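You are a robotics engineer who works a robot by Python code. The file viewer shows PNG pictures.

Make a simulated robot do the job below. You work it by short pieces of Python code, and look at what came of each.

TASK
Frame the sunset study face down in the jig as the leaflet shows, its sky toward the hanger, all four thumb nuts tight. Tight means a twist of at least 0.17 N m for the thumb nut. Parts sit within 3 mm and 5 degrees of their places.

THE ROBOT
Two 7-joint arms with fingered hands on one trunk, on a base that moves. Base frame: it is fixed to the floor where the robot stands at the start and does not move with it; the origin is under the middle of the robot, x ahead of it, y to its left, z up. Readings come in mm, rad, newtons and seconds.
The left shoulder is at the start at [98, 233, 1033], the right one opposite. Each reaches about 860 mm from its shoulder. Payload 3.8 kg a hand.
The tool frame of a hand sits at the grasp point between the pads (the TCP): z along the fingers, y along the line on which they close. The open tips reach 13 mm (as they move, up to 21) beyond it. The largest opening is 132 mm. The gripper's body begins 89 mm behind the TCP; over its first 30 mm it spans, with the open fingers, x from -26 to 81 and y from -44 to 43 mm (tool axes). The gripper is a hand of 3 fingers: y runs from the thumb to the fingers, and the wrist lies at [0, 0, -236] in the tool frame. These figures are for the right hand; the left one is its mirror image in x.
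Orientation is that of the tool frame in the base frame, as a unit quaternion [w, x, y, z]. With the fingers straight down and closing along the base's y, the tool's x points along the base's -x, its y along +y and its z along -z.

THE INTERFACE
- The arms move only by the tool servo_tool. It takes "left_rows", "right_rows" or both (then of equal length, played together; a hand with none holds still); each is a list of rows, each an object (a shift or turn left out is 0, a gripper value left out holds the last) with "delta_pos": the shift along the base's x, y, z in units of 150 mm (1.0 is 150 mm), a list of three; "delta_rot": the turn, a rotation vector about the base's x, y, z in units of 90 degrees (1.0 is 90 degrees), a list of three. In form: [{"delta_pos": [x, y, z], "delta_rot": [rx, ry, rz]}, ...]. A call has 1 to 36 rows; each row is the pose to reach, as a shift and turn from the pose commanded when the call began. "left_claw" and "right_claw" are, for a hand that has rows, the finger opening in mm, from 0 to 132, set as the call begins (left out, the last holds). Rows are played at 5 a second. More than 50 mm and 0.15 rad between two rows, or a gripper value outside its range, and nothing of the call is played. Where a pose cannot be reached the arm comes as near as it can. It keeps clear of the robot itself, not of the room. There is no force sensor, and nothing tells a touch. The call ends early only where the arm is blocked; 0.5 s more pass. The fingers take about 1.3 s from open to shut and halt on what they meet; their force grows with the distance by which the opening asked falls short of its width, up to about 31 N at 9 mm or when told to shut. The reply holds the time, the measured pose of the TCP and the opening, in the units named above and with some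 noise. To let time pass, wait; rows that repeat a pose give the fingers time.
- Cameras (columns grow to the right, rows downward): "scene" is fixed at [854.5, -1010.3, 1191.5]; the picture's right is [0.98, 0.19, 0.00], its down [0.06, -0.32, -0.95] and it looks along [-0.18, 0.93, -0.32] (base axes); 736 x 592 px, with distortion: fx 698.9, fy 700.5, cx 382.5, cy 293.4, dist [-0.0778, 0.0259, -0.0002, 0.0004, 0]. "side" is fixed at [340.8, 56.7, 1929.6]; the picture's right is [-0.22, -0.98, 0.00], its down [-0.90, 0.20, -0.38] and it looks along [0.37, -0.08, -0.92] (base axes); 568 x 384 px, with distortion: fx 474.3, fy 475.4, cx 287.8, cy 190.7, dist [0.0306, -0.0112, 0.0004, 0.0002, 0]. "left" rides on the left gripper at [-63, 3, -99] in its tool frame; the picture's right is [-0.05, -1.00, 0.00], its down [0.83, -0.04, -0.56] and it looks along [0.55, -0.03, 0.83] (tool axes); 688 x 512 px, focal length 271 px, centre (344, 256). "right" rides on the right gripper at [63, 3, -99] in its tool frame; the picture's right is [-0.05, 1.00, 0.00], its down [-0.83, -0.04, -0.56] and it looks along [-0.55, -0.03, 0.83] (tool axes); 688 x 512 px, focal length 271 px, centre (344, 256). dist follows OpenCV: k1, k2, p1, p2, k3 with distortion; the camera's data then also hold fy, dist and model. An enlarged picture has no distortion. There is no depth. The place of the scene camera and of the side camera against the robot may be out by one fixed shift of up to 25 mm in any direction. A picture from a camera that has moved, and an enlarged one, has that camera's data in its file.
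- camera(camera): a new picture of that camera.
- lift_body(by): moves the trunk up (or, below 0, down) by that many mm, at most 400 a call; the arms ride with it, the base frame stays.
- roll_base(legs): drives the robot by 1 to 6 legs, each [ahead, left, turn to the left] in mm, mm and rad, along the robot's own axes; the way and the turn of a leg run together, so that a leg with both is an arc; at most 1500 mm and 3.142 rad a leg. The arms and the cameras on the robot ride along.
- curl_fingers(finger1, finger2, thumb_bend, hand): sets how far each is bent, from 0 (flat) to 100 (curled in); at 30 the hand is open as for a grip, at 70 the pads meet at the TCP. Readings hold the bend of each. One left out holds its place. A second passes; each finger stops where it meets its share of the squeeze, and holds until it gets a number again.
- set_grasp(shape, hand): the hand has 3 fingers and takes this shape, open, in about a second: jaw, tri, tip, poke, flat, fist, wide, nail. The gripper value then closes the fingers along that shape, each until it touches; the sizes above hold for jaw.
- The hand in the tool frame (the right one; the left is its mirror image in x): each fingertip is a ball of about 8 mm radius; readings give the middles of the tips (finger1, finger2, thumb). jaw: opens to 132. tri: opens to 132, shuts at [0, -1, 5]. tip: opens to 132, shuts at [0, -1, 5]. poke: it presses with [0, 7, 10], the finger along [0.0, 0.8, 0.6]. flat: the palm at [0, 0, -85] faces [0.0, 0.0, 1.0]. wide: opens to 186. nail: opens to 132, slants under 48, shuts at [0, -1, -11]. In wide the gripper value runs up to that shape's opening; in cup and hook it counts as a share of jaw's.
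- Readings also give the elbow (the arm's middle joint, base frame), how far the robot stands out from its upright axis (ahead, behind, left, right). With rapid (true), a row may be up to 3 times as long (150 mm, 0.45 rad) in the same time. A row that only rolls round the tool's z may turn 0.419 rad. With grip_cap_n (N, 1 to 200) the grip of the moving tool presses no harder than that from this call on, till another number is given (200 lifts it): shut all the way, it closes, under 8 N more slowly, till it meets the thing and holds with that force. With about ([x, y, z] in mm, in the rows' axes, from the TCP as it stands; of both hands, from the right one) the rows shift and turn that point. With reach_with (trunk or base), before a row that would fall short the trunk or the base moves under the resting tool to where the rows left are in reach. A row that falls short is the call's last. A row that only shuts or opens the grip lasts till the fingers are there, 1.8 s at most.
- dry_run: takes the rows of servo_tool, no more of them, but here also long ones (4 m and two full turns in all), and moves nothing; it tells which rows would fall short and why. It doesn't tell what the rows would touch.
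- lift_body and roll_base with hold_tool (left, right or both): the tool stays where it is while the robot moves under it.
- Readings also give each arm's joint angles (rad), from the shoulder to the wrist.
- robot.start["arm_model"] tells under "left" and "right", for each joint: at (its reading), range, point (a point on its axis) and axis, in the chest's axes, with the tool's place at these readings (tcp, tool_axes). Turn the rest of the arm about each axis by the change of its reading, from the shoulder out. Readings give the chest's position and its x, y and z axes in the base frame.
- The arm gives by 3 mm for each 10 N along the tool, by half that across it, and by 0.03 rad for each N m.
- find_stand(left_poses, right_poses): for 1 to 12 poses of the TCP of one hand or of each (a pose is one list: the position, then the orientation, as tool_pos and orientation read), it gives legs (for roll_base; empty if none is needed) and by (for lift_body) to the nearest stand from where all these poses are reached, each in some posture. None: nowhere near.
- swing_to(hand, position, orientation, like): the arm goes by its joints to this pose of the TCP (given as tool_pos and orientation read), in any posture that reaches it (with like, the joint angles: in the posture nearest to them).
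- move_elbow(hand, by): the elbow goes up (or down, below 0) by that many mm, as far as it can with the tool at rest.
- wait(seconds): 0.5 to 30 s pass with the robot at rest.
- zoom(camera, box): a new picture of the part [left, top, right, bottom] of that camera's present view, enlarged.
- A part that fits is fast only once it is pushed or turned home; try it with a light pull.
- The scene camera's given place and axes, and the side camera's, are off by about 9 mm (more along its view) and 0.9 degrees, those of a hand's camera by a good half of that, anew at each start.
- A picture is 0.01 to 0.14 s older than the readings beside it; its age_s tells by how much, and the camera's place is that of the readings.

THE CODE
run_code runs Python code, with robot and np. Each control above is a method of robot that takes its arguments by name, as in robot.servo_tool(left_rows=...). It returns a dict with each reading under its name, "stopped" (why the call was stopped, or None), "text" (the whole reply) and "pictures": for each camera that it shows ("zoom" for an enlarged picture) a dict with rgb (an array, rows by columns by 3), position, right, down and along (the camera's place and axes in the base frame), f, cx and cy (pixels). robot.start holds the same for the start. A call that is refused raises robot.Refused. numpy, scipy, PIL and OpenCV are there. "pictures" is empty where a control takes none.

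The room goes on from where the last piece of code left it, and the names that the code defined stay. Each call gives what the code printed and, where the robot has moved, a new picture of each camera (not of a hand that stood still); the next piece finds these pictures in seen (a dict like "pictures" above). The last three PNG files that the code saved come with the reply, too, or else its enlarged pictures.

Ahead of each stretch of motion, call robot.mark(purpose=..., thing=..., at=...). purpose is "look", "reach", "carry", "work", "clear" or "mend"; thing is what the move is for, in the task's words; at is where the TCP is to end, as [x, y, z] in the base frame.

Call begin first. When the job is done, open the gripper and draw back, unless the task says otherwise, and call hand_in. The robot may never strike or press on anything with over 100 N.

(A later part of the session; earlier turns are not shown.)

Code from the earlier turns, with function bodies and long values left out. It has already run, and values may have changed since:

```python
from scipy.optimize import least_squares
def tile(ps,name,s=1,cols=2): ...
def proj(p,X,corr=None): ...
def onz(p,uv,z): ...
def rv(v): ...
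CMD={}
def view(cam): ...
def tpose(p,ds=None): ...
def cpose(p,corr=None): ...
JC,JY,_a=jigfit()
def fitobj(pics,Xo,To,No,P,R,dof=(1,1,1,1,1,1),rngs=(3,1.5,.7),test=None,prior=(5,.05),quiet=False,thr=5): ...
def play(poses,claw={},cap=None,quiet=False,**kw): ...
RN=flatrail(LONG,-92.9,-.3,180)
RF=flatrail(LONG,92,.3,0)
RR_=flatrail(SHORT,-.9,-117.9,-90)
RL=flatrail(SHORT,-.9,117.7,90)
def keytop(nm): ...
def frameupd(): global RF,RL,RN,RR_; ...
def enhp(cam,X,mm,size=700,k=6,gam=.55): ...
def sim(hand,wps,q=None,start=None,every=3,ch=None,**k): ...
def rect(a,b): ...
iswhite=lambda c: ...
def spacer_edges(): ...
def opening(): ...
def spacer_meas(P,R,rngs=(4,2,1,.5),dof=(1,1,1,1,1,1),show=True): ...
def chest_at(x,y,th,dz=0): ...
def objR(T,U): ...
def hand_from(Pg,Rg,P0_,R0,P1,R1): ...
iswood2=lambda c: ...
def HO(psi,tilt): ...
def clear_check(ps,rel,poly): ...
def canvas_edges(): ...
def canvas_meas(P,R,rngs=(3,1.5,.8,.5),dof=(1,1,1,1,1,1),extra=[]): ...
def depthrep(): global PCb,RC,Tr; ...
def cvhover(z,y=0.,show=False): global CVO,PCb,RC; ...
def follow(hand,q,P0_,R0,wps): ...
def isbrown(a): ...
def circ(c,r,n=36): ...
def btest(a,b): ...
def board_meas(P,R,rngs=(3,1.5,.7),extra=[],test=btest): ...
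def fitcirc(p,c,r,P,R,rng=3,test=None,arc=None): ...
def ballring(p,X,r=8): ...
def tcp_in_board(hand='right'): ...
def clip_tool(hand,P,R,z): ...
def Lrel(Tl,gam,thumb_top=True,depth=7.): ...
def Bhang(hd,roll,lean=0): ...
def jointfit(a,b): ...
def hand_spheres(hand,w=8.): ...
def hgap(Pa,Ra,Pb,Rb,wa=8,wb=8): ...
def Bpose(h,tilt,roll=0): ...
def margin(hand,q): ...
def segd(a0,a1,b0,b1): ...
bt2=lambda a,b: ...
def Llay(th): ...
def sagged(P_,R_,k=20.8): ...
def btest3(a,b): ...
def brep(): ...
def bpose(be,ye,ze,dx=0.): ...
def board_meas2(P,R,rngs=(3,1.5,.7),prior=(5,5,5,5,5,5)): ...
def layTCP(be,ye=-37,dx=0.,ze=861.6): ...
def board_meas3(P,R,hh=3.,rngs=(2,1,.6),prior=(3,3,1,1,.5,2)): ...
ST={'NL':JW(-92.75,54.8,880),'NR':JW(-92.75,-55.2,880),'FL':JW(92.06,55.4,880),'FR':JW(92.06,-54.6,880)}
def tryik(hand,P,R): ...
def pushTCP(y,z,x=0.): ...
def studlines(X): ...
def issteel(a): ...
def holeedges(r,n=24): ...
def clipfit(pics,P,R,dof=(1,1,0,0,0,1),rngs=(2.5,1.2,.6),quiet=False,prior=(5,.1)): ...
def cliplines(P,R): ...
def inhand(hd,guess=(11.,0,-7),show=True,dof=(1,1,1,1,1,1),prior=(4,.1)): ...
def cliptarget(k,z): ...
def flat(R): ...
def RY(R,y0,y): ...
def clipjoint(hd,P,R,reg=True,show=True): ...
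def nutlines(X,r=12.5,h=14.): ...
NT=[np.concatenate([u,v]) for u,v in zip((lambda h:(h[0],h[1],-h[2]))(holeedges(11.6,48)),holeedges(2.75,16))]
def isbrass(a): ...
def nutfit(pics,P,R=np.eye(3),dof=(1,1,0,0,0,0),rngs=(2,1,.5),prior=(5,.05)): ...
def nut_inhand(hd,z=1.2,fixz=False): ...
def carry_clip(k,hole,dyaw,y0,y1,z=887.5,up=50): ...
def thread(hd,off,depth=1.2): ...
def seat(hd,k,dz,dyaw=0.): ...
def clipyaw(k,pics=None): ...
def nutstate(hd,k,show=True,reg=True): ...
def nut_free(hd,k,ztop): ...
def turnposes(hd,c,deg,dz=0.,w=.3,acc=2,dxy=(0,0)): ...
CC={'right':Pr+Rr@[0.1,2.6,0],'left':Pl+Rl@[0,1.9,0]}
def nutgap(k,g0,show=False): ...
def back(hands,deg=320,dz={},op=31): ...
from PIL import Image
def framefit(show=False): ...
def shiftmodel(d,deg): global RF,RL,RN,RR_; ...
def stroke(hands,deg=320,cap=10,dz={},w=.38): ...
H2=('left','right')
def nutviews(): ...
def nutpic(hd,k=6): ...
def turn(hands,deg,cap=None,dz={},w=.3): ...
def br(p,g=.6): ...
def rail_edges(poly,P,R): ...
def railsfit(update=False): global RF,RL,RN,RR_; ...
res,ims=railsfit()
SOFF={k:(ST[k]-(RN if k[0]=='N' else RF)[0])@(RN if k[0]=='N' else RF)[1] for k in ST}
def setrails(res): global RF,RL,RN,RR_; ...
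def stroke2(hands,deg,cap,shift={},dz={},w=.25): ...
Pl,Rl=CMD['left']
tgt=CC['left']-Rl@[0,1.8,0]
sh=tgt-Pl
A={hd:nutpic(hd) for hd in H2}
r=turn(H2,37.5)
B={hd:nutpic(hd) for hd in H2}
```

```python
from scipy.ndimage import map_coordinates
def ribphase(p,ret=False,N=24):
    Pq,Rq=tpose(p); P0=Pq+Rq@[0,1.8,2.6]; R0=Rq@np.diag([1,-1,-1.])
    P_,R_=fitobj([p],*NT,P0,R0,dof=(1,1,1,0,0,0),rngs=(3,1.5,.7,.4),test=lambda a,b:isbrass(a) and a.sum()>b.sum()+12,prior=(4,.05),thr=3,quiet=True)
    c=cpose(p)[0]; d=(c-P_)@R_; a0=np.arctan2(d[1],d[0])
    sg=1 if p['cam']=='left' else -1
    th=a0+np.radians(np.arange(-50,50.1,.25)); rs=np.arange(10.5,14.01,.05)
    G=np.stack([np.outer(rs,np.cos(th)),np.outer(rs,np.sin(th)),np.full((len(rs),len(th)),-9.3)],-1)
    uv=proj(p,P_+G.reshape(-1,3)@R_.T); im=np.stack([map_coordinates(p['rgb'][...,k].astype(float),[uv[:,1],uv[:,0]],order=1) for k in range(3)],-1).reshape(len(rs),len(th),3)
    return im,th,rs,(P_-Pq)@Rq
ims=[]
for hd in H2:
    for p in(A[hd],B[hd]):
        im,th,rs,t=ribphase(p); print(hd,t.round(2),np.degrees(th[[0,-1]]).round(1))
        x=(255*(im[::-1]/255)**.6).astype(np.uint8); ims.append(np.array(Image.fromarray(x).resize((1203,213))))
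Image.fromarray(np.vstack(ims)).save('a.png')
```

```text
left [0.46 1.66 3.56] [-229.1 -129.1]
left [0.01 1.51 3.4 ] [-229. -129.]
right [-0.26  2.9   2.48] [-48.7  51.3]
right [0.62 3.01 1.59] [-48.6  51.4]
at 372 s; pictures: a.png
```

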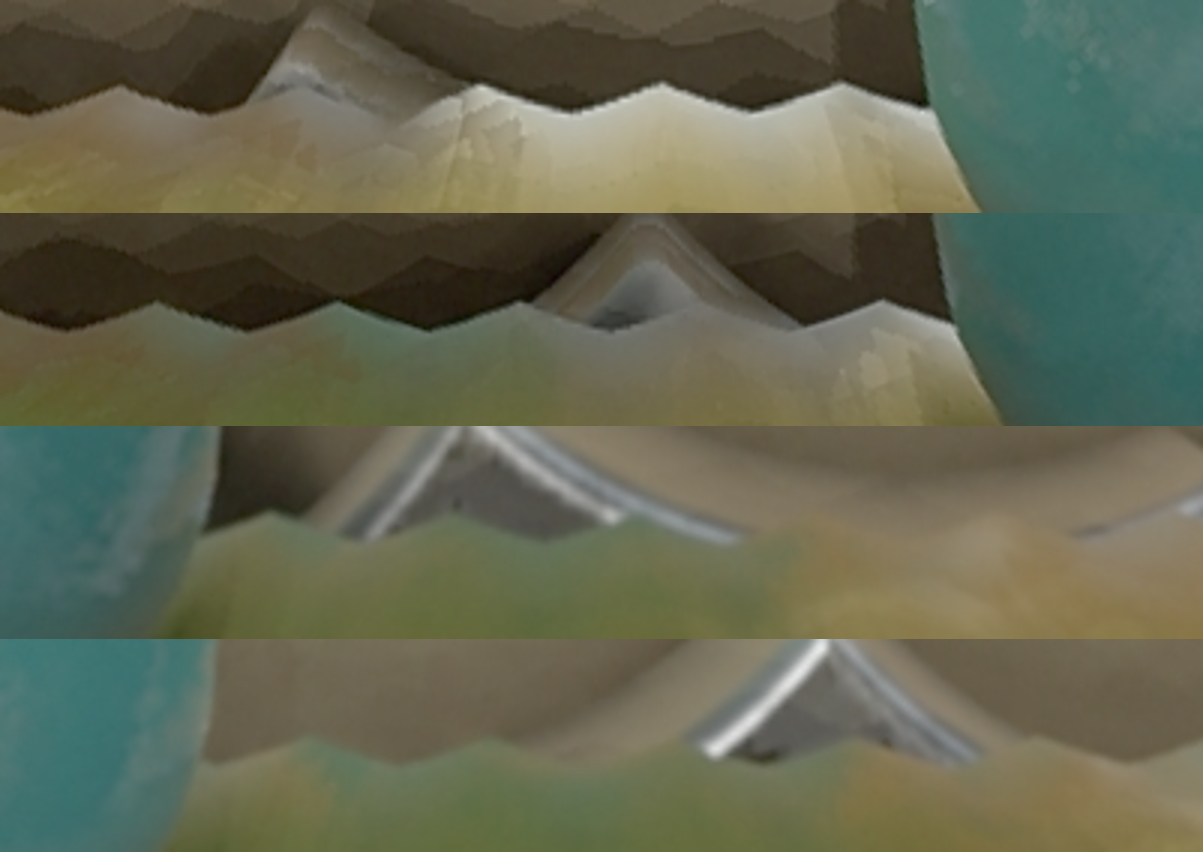

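```python
def ribshow(L,name='a.png'):
    ims=[]
    for p in L:
        im,th,rs,t=ribphase(p); print(p['cam'],t.round(2))
        x=(255*(im[::-1]/255)**.6).astype(np.uint8); ims.append(np.array(Image.fromarray(x).resize((1203,213))))
    Image.fromarray(np.vstack(ims)).save(name)
r=stroke2(H2,12,200,shift={'right':[0,0,-.7],'left':[0,0,-.3]},w=.1)
print(r['left_fingertips'],r['right_fingertips'],r['left_joint angles'],r['right_joint angles'])
C_={hd:nutpic(hd) for hd in H2}
ribshow([B['left'],C_['left'],B['right'],C_['right']],'b.png')
tile(nutviews(),'a.png')
```

```text
t=374.3 left P=[782.1  49.8 884.6] yaw=28.56 z=[-0.003, -0.001, -1.0] w=14.7 stop=None err=[-2.42 -1.84 -1.89] rerr=[-0.04  0.16  0.06]
t=374.3 right P=[594.5 -57.1 885.4] yaw=10.80 z=[0.003, 0.0, -1.0] w=16.5 stop=None err=[-0.95 -1.89 -0.16] rerr=[ 0.01 -0.16  0.3 ]
[[-11.3, 15.4, 5.3], [12.4, 14.9, 4.9], [-0.4, -15.8, 3.3]] [[11.9, 15.6, 3.9], [-12.1, 15.1, 4.2], [-0.2, -15.0, 2.8]] [1.864, 0.906, -1.107, 1.655, -1.56, 1.707, -1.138] [1.967, 0.927, -1.21, 2.145, 1.688, -1.6, 1.129]
left [0.01 1.51 3.4 ]
left [-0.13  1.79  2.79]
right [0.62 3.01 1.59]
right [ 1.6   3.37 -0.05]
a.png cell 688 650
at 374 s; pictures: scene, right, left, side, b.png, a.png
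```

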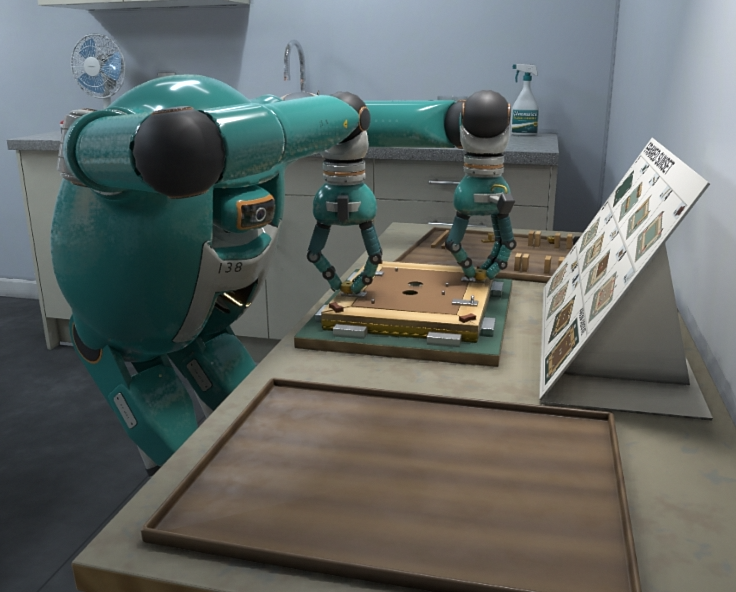

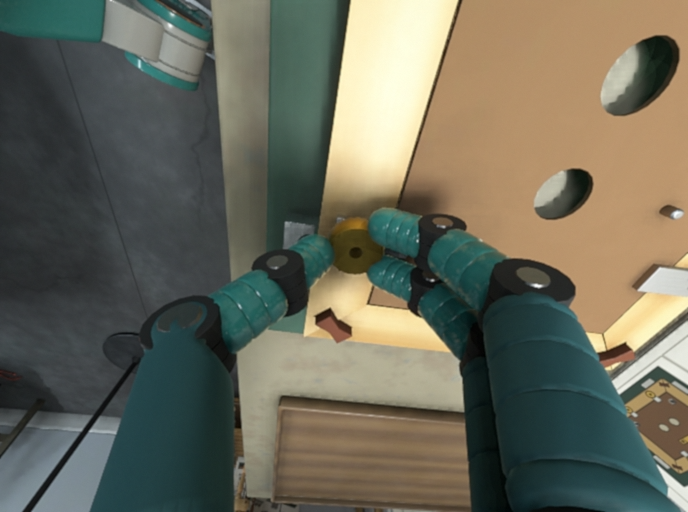

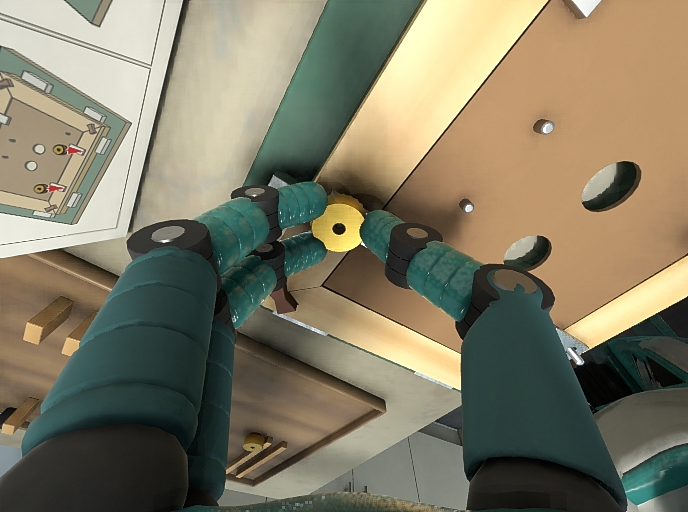

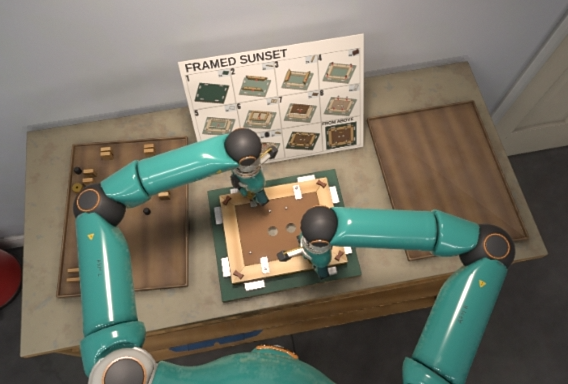

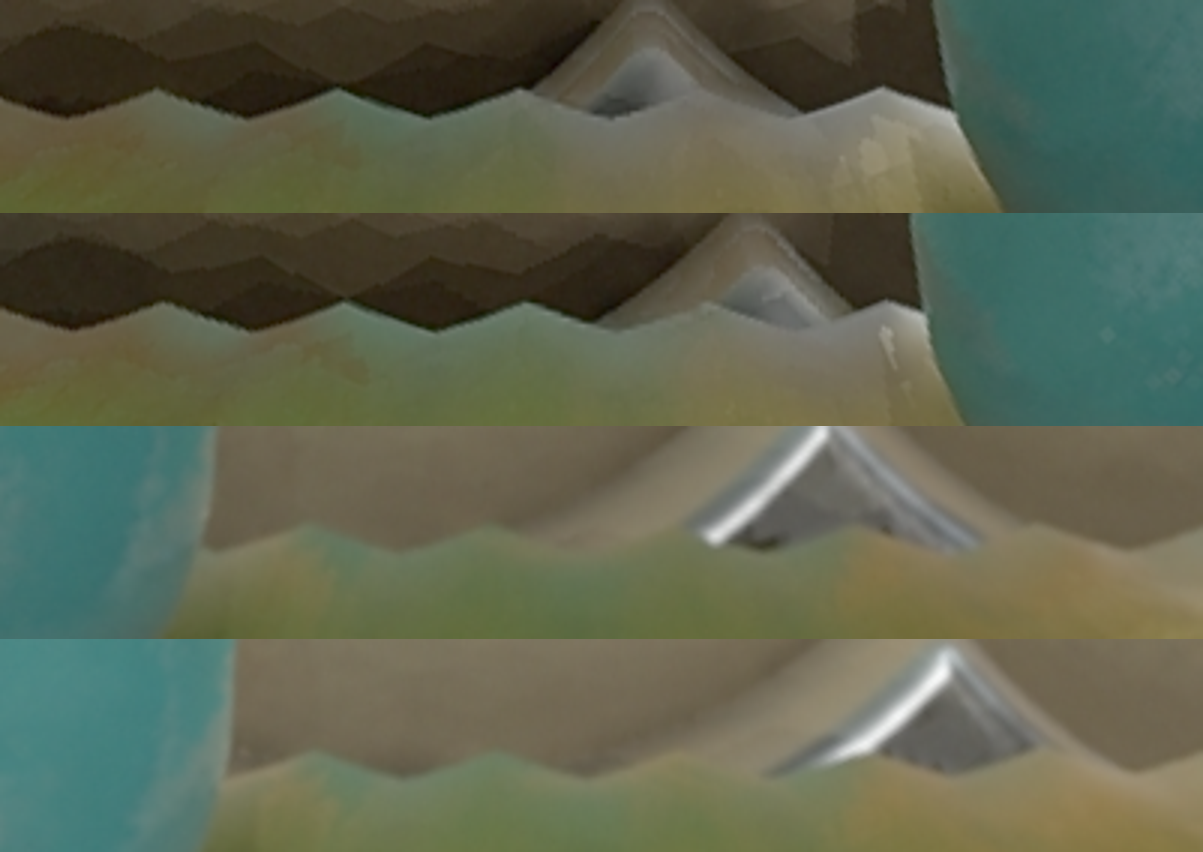

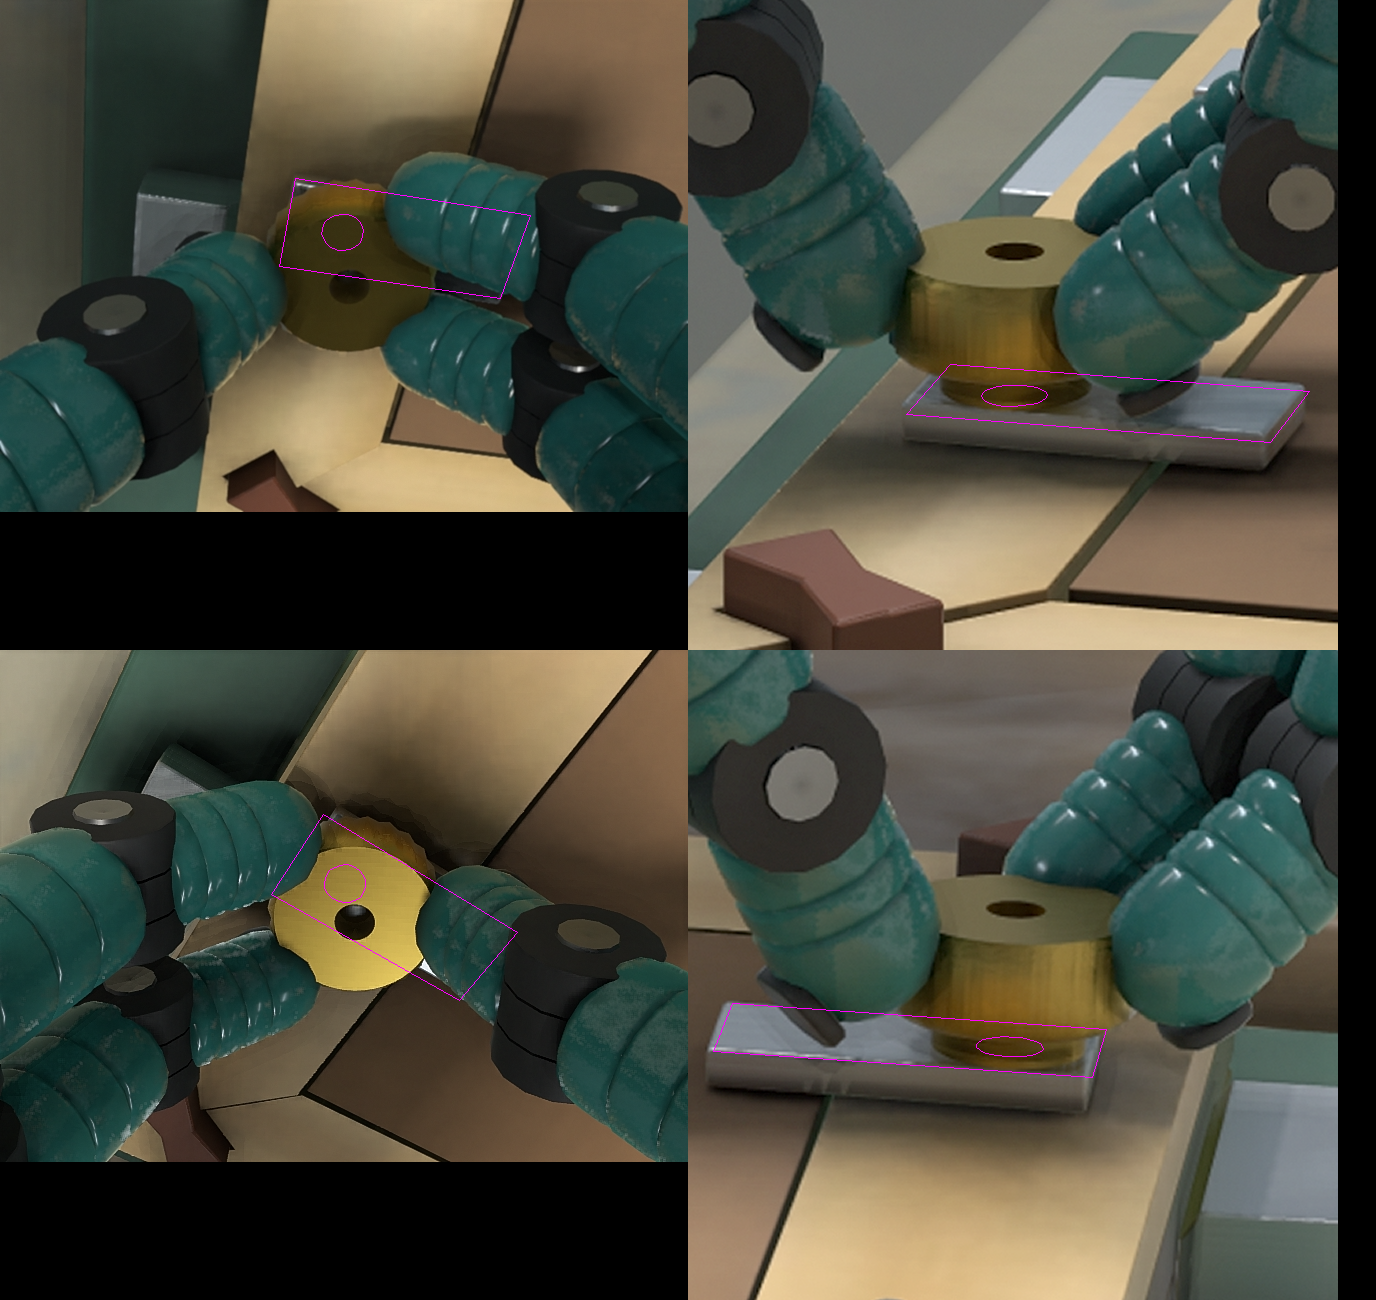

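```python
def turn2(hands,deg,sh={},w=.15):
    ps={hd:turnposes(hd,CC[hd],-deg,sh.get(hd,[0,0,0])[2],w=w,acc=1.5,dxy=sh.get(hd,[0,0,0])[:2]) for hd in hands}
    r=play(ps); print([ (r[hd+'_fingertips'],r[hd+'_joint angles']) for hd in hands]); return r
r=turn2(H2,25,{'right':[0,0,-1.1]})
D_={hd:nutpic(hd) for hd in H2}
ribshow([C_['left'],D_['left'],C_['right'],D_['right']],'b.png')
tile(nutviews(),'a.png')
```

```text
t=375.9 left P=[782.5  51.2 885.6] yaw=3.81 z=[-0.003, 0.003, -1.0] w=14.8 stop=None err=[-1.8  -1.19 -0.89] rerr=[0.16 0.17 0.31]
t=375.9 right P=[594.4 -54.5 885.3] yaw=-13.97 z=[0.002, -0.003, -1.0] w=16.5 stop=None err=[-1.04 -0.42  0.84] rerr=[-0.18 -0.14  0.53]
[([[-11.3, 15.4, 5.3], [12.4, 14.9, 4.9], [0.1, -15.4, 4.3]], [1.855, 0.902, -1.107, 1.651, -1.564, 1.707, -1.574]), ([[11.9, 15.6, 3.9], [-12.1, 15.1, 4.2], [-0.2, -15.0, 2.8]], [1.972, 0.923, -1.234, 2.143, 1.682, -1.583, 1.562])]
left [-0.13  1.79  2.79]
left [-0.16  1.81  2.87]
right [ 1.6   3.37 -0.05]
right [0.53 3.37 1.32]
a.png cell 688 650
at 376 s; pictures: scene, right, left, side, b.png, a.png
```

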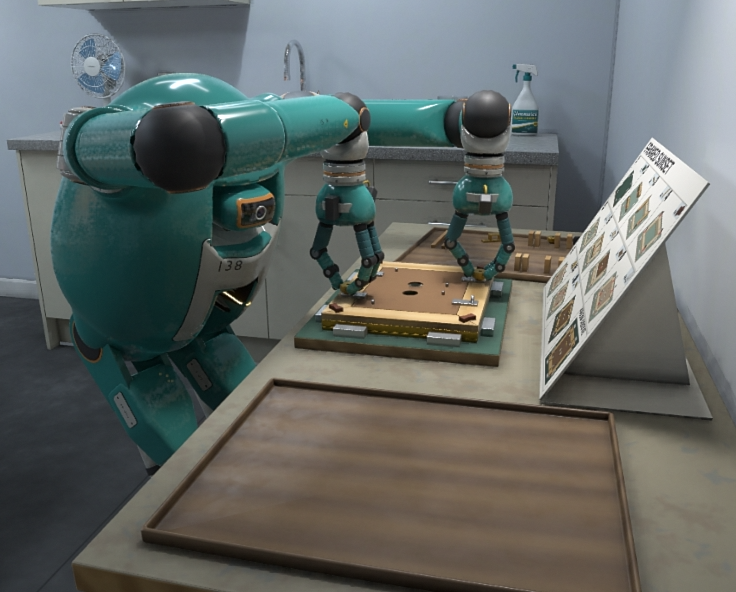

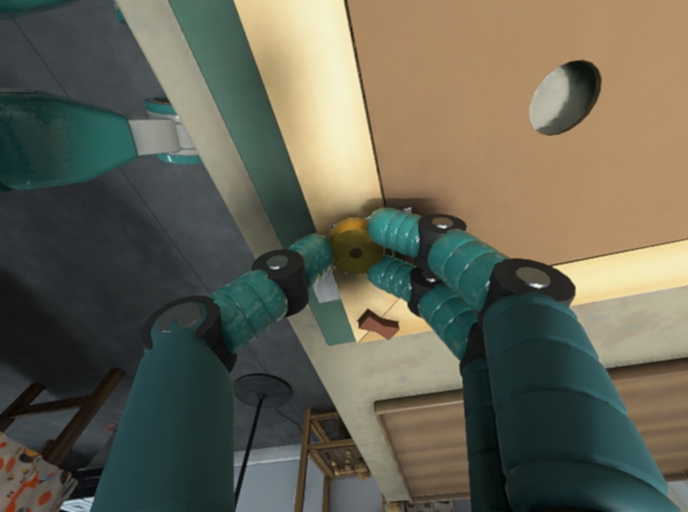

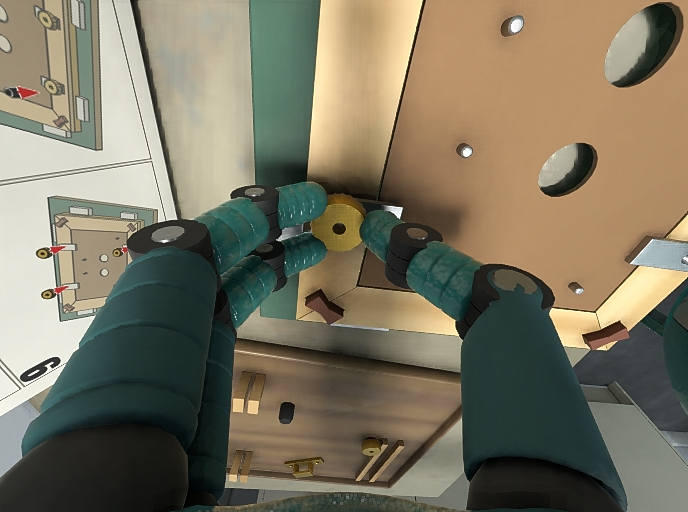

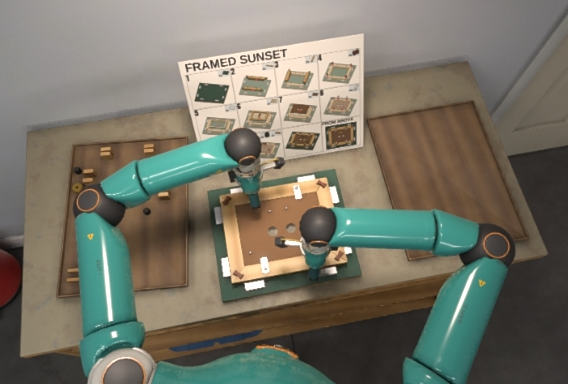

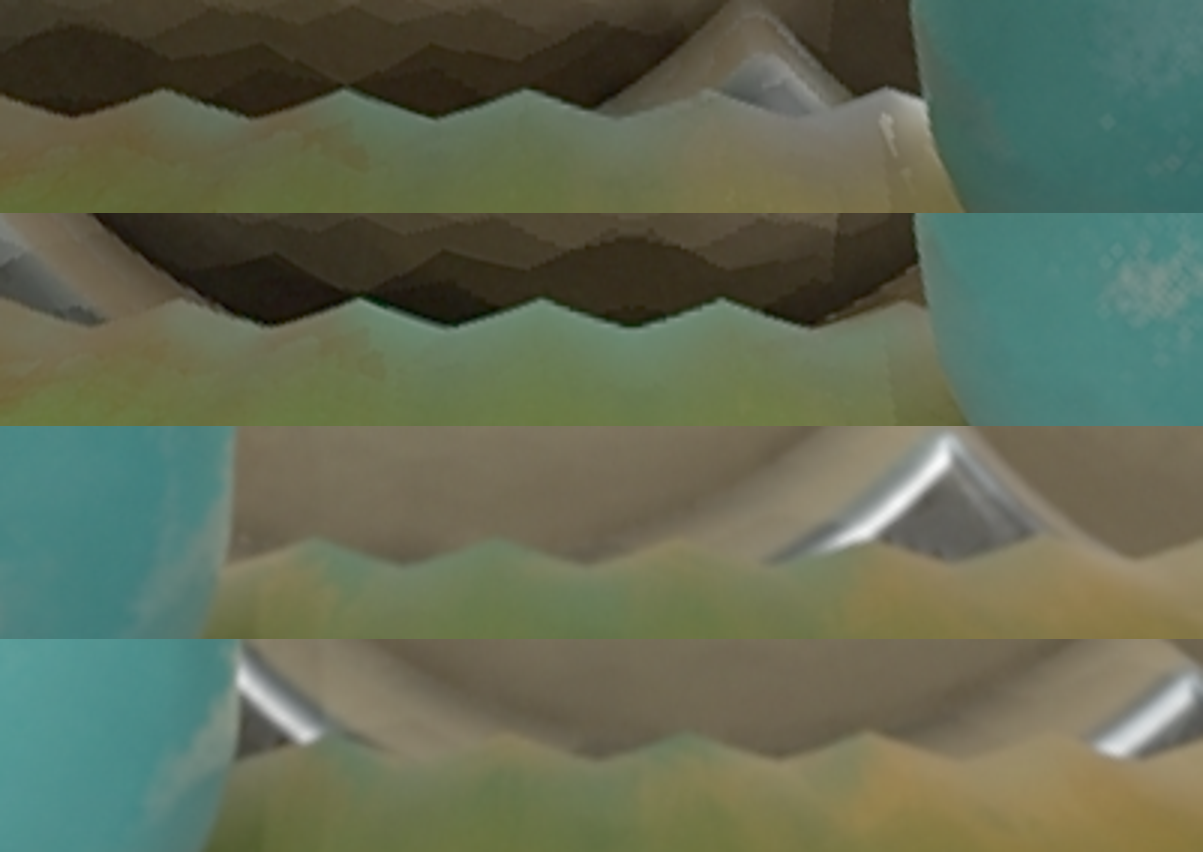

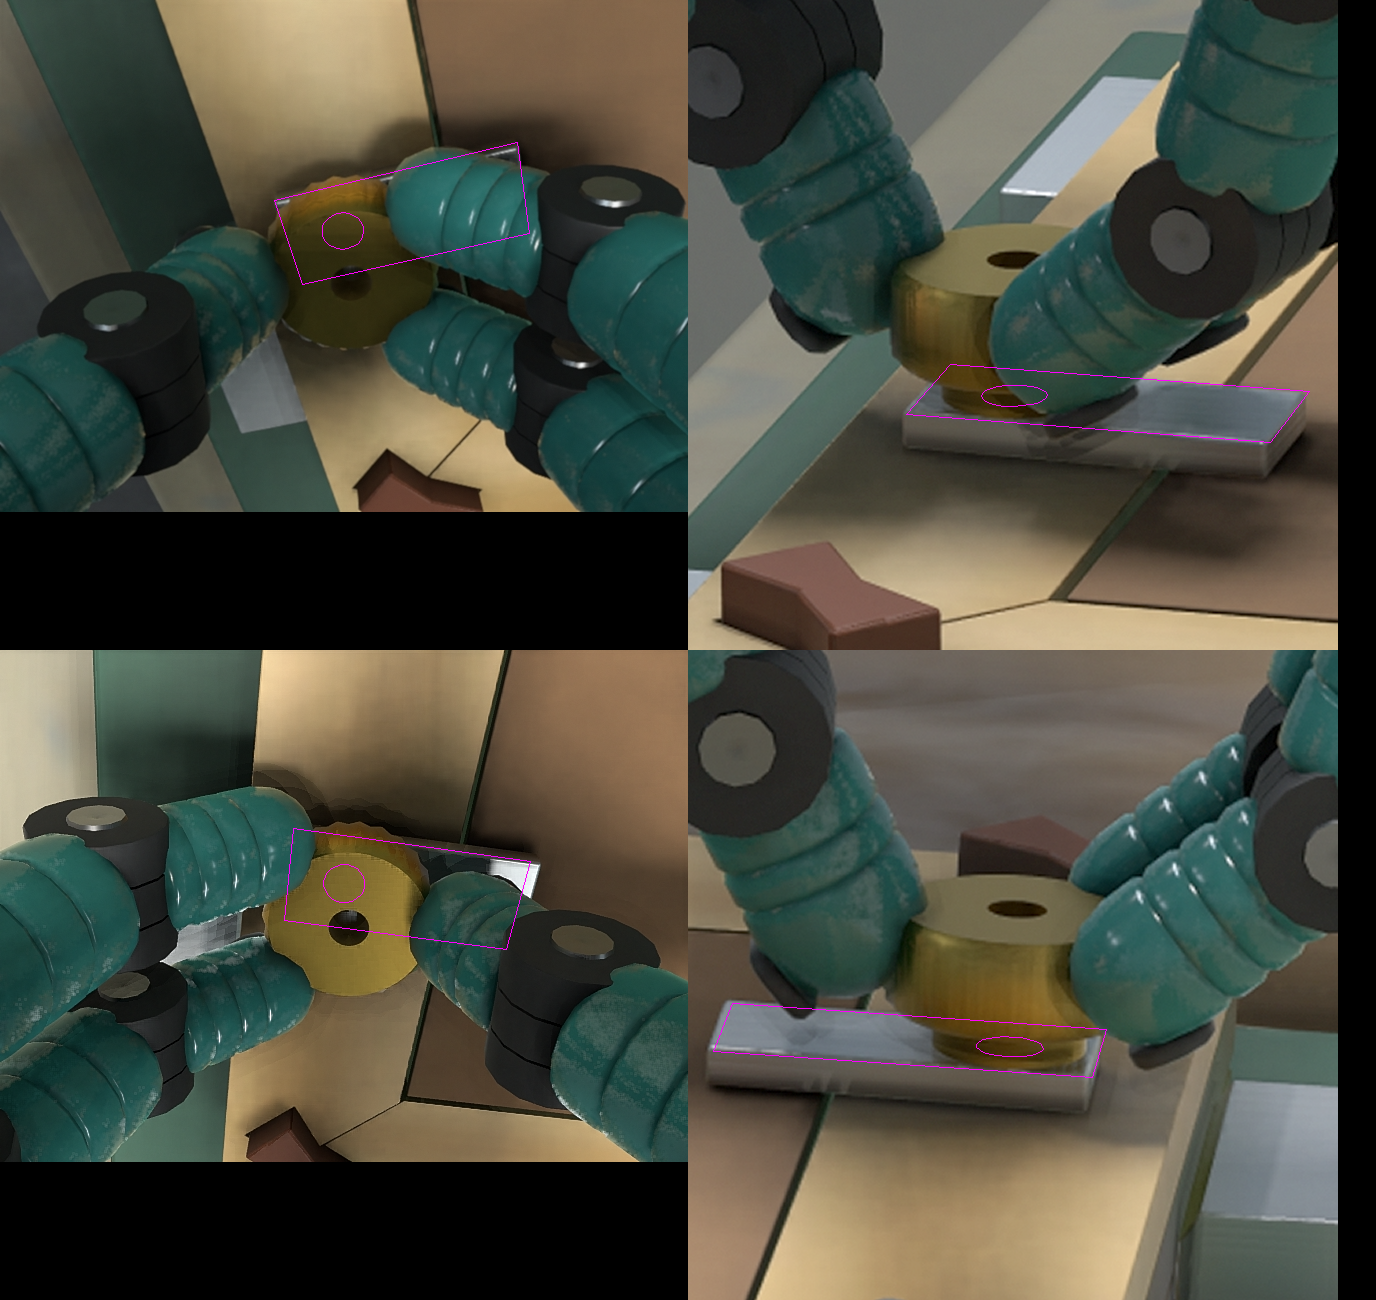

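```python
r=turn2(H2,22,{'right':[0,0,.2]})
E_={hd:nutpic(hd) for hd in H2}
ribshow([D_['left'],E_['left'],D_['right'],E_['right']],'b.png')
tile(nutviews(),'a.png')
F0={hd:view(hd) for hd in H2}
```

```text
t=377.2 left P=[782.2  51.7 885.5] yaw=-18.14 z=[-0.002, -0.001, -1.0] w=14.8 stop=None err=[-2.19 -1.37 -0.99] rerr=[-0.07  0.09  0.36]
t=377.2 right P=[594.2 -52.3 884.3] yaw=-35.90 z=[0.004, -0.003, -1.0] w=16.5 stop=None err=[-1.64  0.87 -0.36] rerr=[-0.15 -0.21  0.6 ]
[([[-11.3, 15.4, 5.3], [12.4, 14.9, 4.9], [-0.4, -15.5, 4.4]], [1.85, 0.904, -1.101, 1.656, -1.567, 1.705, -1.951]), ([[12.0, 15.4, 3.5], [-12.1, 15.1, 4.2], [-0.2, -15.0, 2.8]], [1.988, 0.927, -1.255, 2.143, 1.686, -1.564, 1.944])]
left [-0.16  1.81  2.87]
left [-0.75  1.63  1.83]
right [0.53 3.37 1.32]
right [0.54 3.45 1.25]
a.png cell 688 650
at 377 s; pictures: scene, right, left, side, b.png, a.png
```

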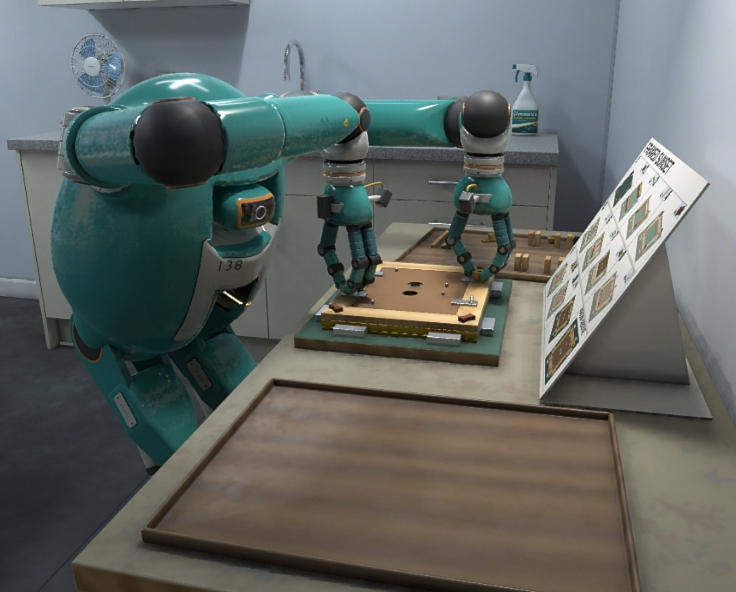

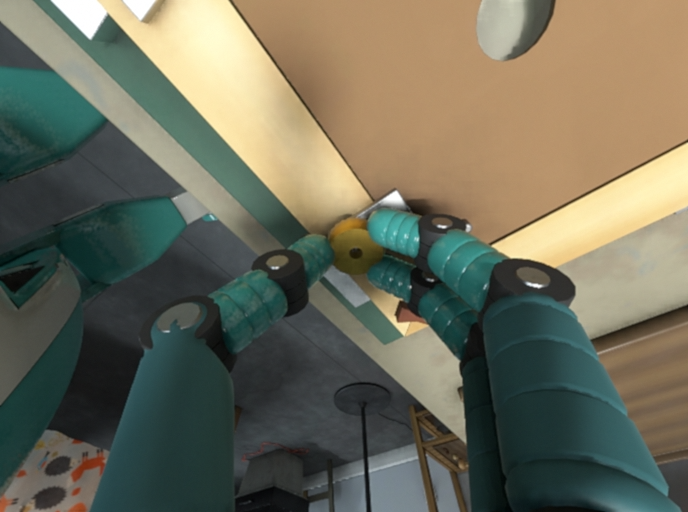

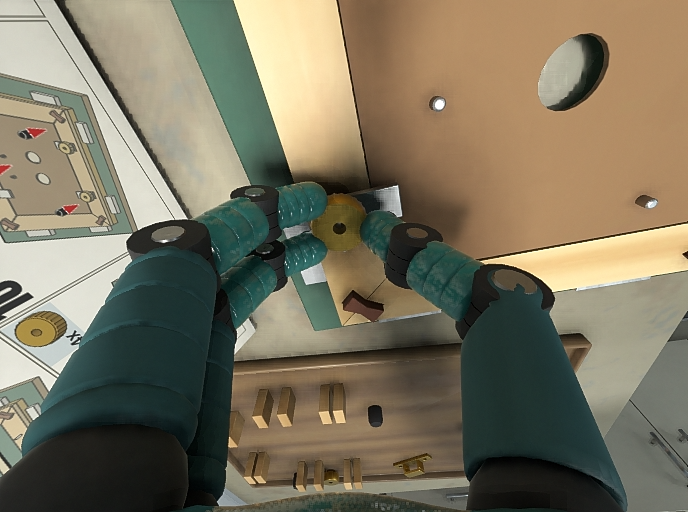

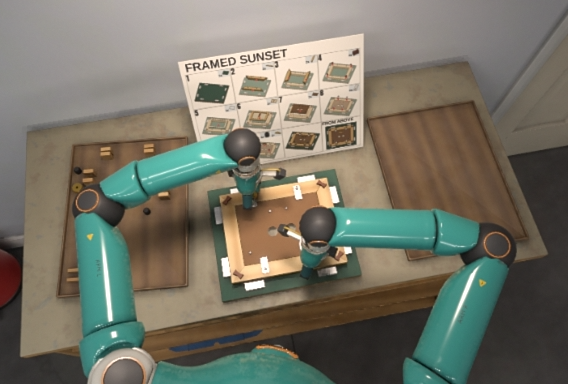

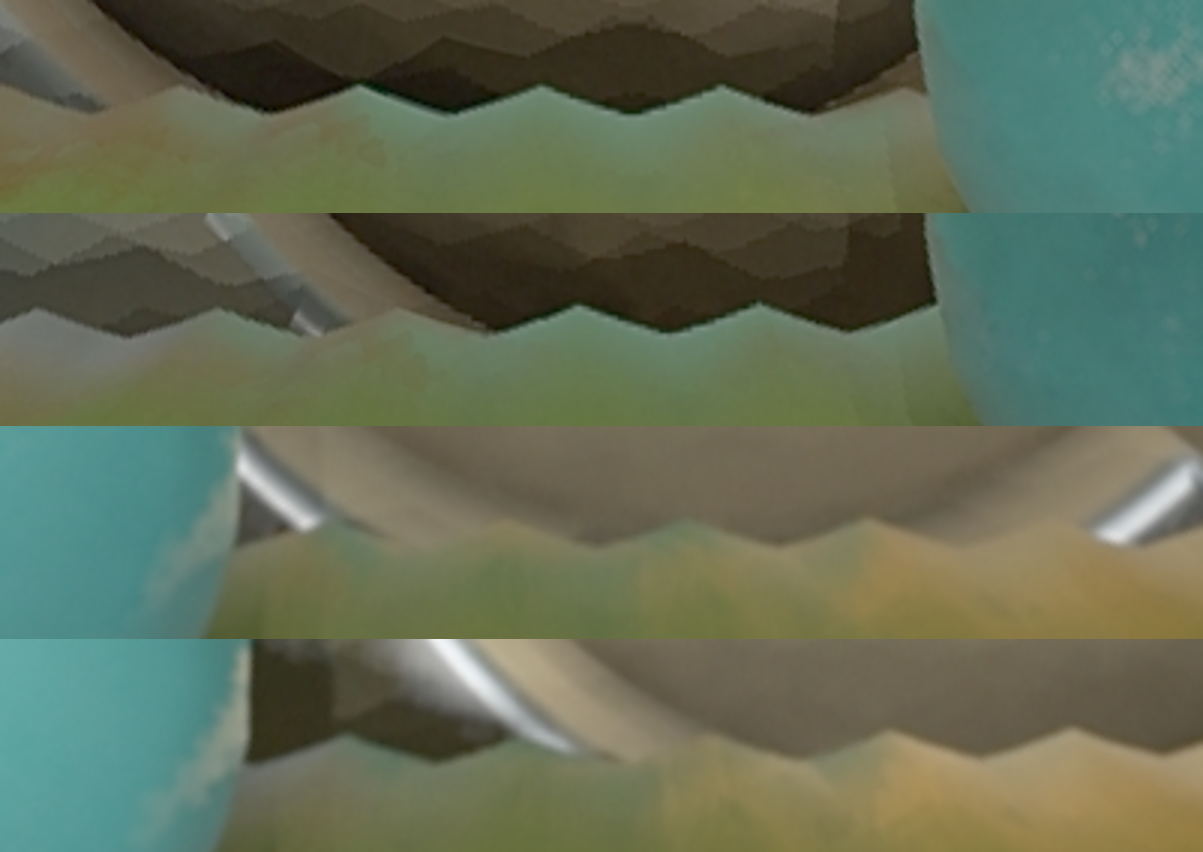

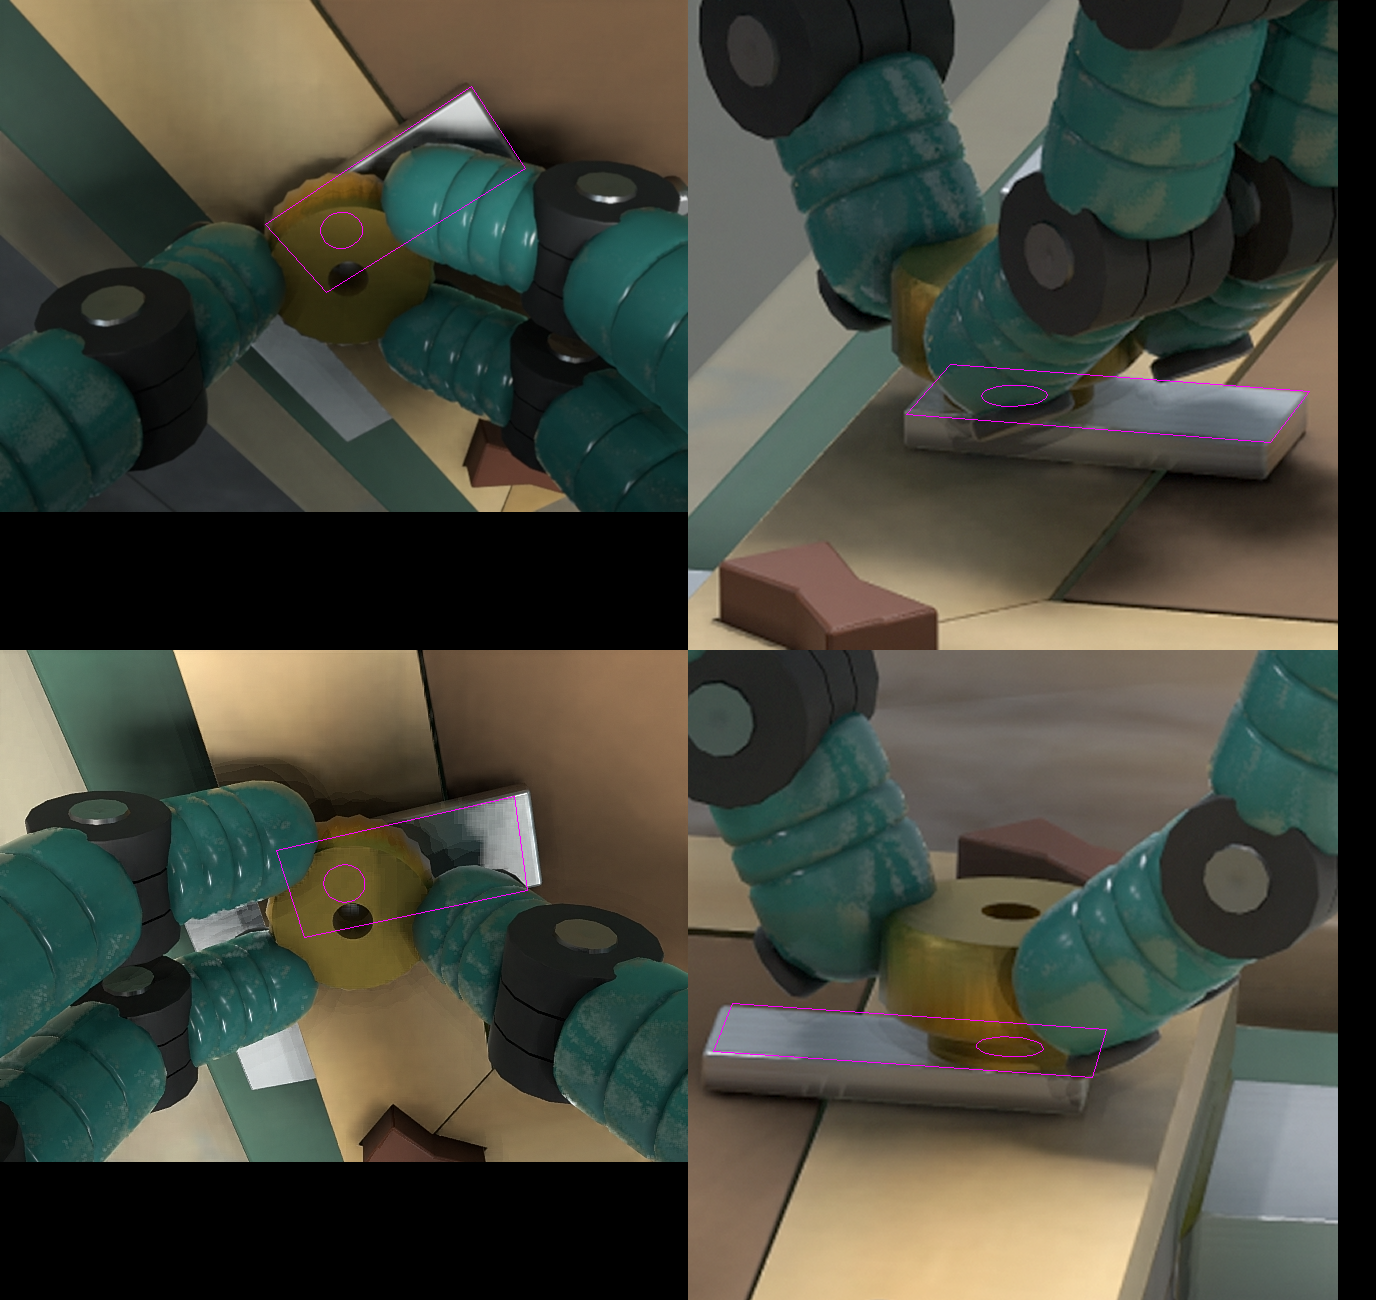

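```python
def bgrot(p0,p1):
    import cv2
    g0=cv2.cvtColor(p0['rgb'],cv2.COLOR_RGB2GRAY); g1=cv2.cvtColor(p1['rgb'],cv2.COLOR_RGB2GRAY)
    c=p0['rgb'].astype(int); teal=((c[...,1]>c[...,0]+12)&(c[...,2]>c[...,0]+12)); m=np.ones(g0.shape,np.uint8)*255
    mm=np.zeros(g0.shape,np.uint8); 
    for poly in ([(0,512),(10,430),(110,230),(230,170),(400,170),(480,200),(600,260),(688,480),(688,512)],): cv2.fillPoly(mm,[np.array(poly,np.int32)],255)
    m[mm>0]=0
    f=cv2.goodFeaturesToTrack(g0,300,.01,6,mask=m); f1,st,er=cv2.calcOpticalFlowPyrLK(g0,g1,f,None,winSize=(15,15),maxLevel=2)
    ok=st[:,0]==1; a=f[ok,0]; b=f1[ok,0]
    X=np.array([onz(p0,u,864.85) for u in a]); c0,Rc=cpose(p0)[0],None
    good=(np.linalg.norm(X[:,:2]-np.array(JC[:2]),axis=1)<190); X=X[good]; b=b[good]; Pq,_=tpose(p0)
    def res(x): return (proj(p0,Pq+(X-Pq-x[:3])@rv(x[3:]/100))-b).ravel()
    s=least_squares(res,np.zeros(6),loss='cauchy',f_scale=.15); return len(X),s.x[:3].round(2),np.degrees(s.x[3:]/100).round(3),np.median(np.abs(s.fun)).round(3)
robot.mark(purpose='clear',thing='thumb nuts',at=[float(v) for v in CMD['left'][0]])
r=play({hd:[CMD[hd]]*3 for hd in H2},{hd:33 for hd in H2}); print(r['left_joint angles'],r['right_joint angles'])
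F1={hd:view(hd) for hd in H2}
for hd in H2: print(hd,bgrot(F0[hd],F1[hd]))
tile(nutviews(),'a.png')
```

```text
t=378.7 left P=[782.6  51.3 886. ] yaw=-18.39 z=[0.0, 0.0, -1.0] w=32.4 stop=None err=[-1.79 -1.77 -0.49] rerr=[0.   0.   0.11]
t=378.7 right P=[594.3 -52.4 884.2] yaw=-36.41 z=[0.005, -0.002, -1.0] w=33.4 stop=None err=[-1.54  0.77 -0.46] rerr=[-0.1  -0.31  0.09]
[1.85, 0.906, -1.101, 1.656, -1.567, 1.703, -1.962] [1.988, 0.927, -1.255, 2.143, 1.688, -1.564, 1.951]
left (144, array([0.56, 0.19, 0.18]), array([ 0.03,  0.31, -0.35]), np.float64(1.946))
right (43, array([ 0.06, -0.24,  0.48]), array([-0.2 ,  0.02, -0.19]), np.float64(1.332))
a.png cell 688 650
at 379 s; pictures: scene, right, left, side, a.png
```

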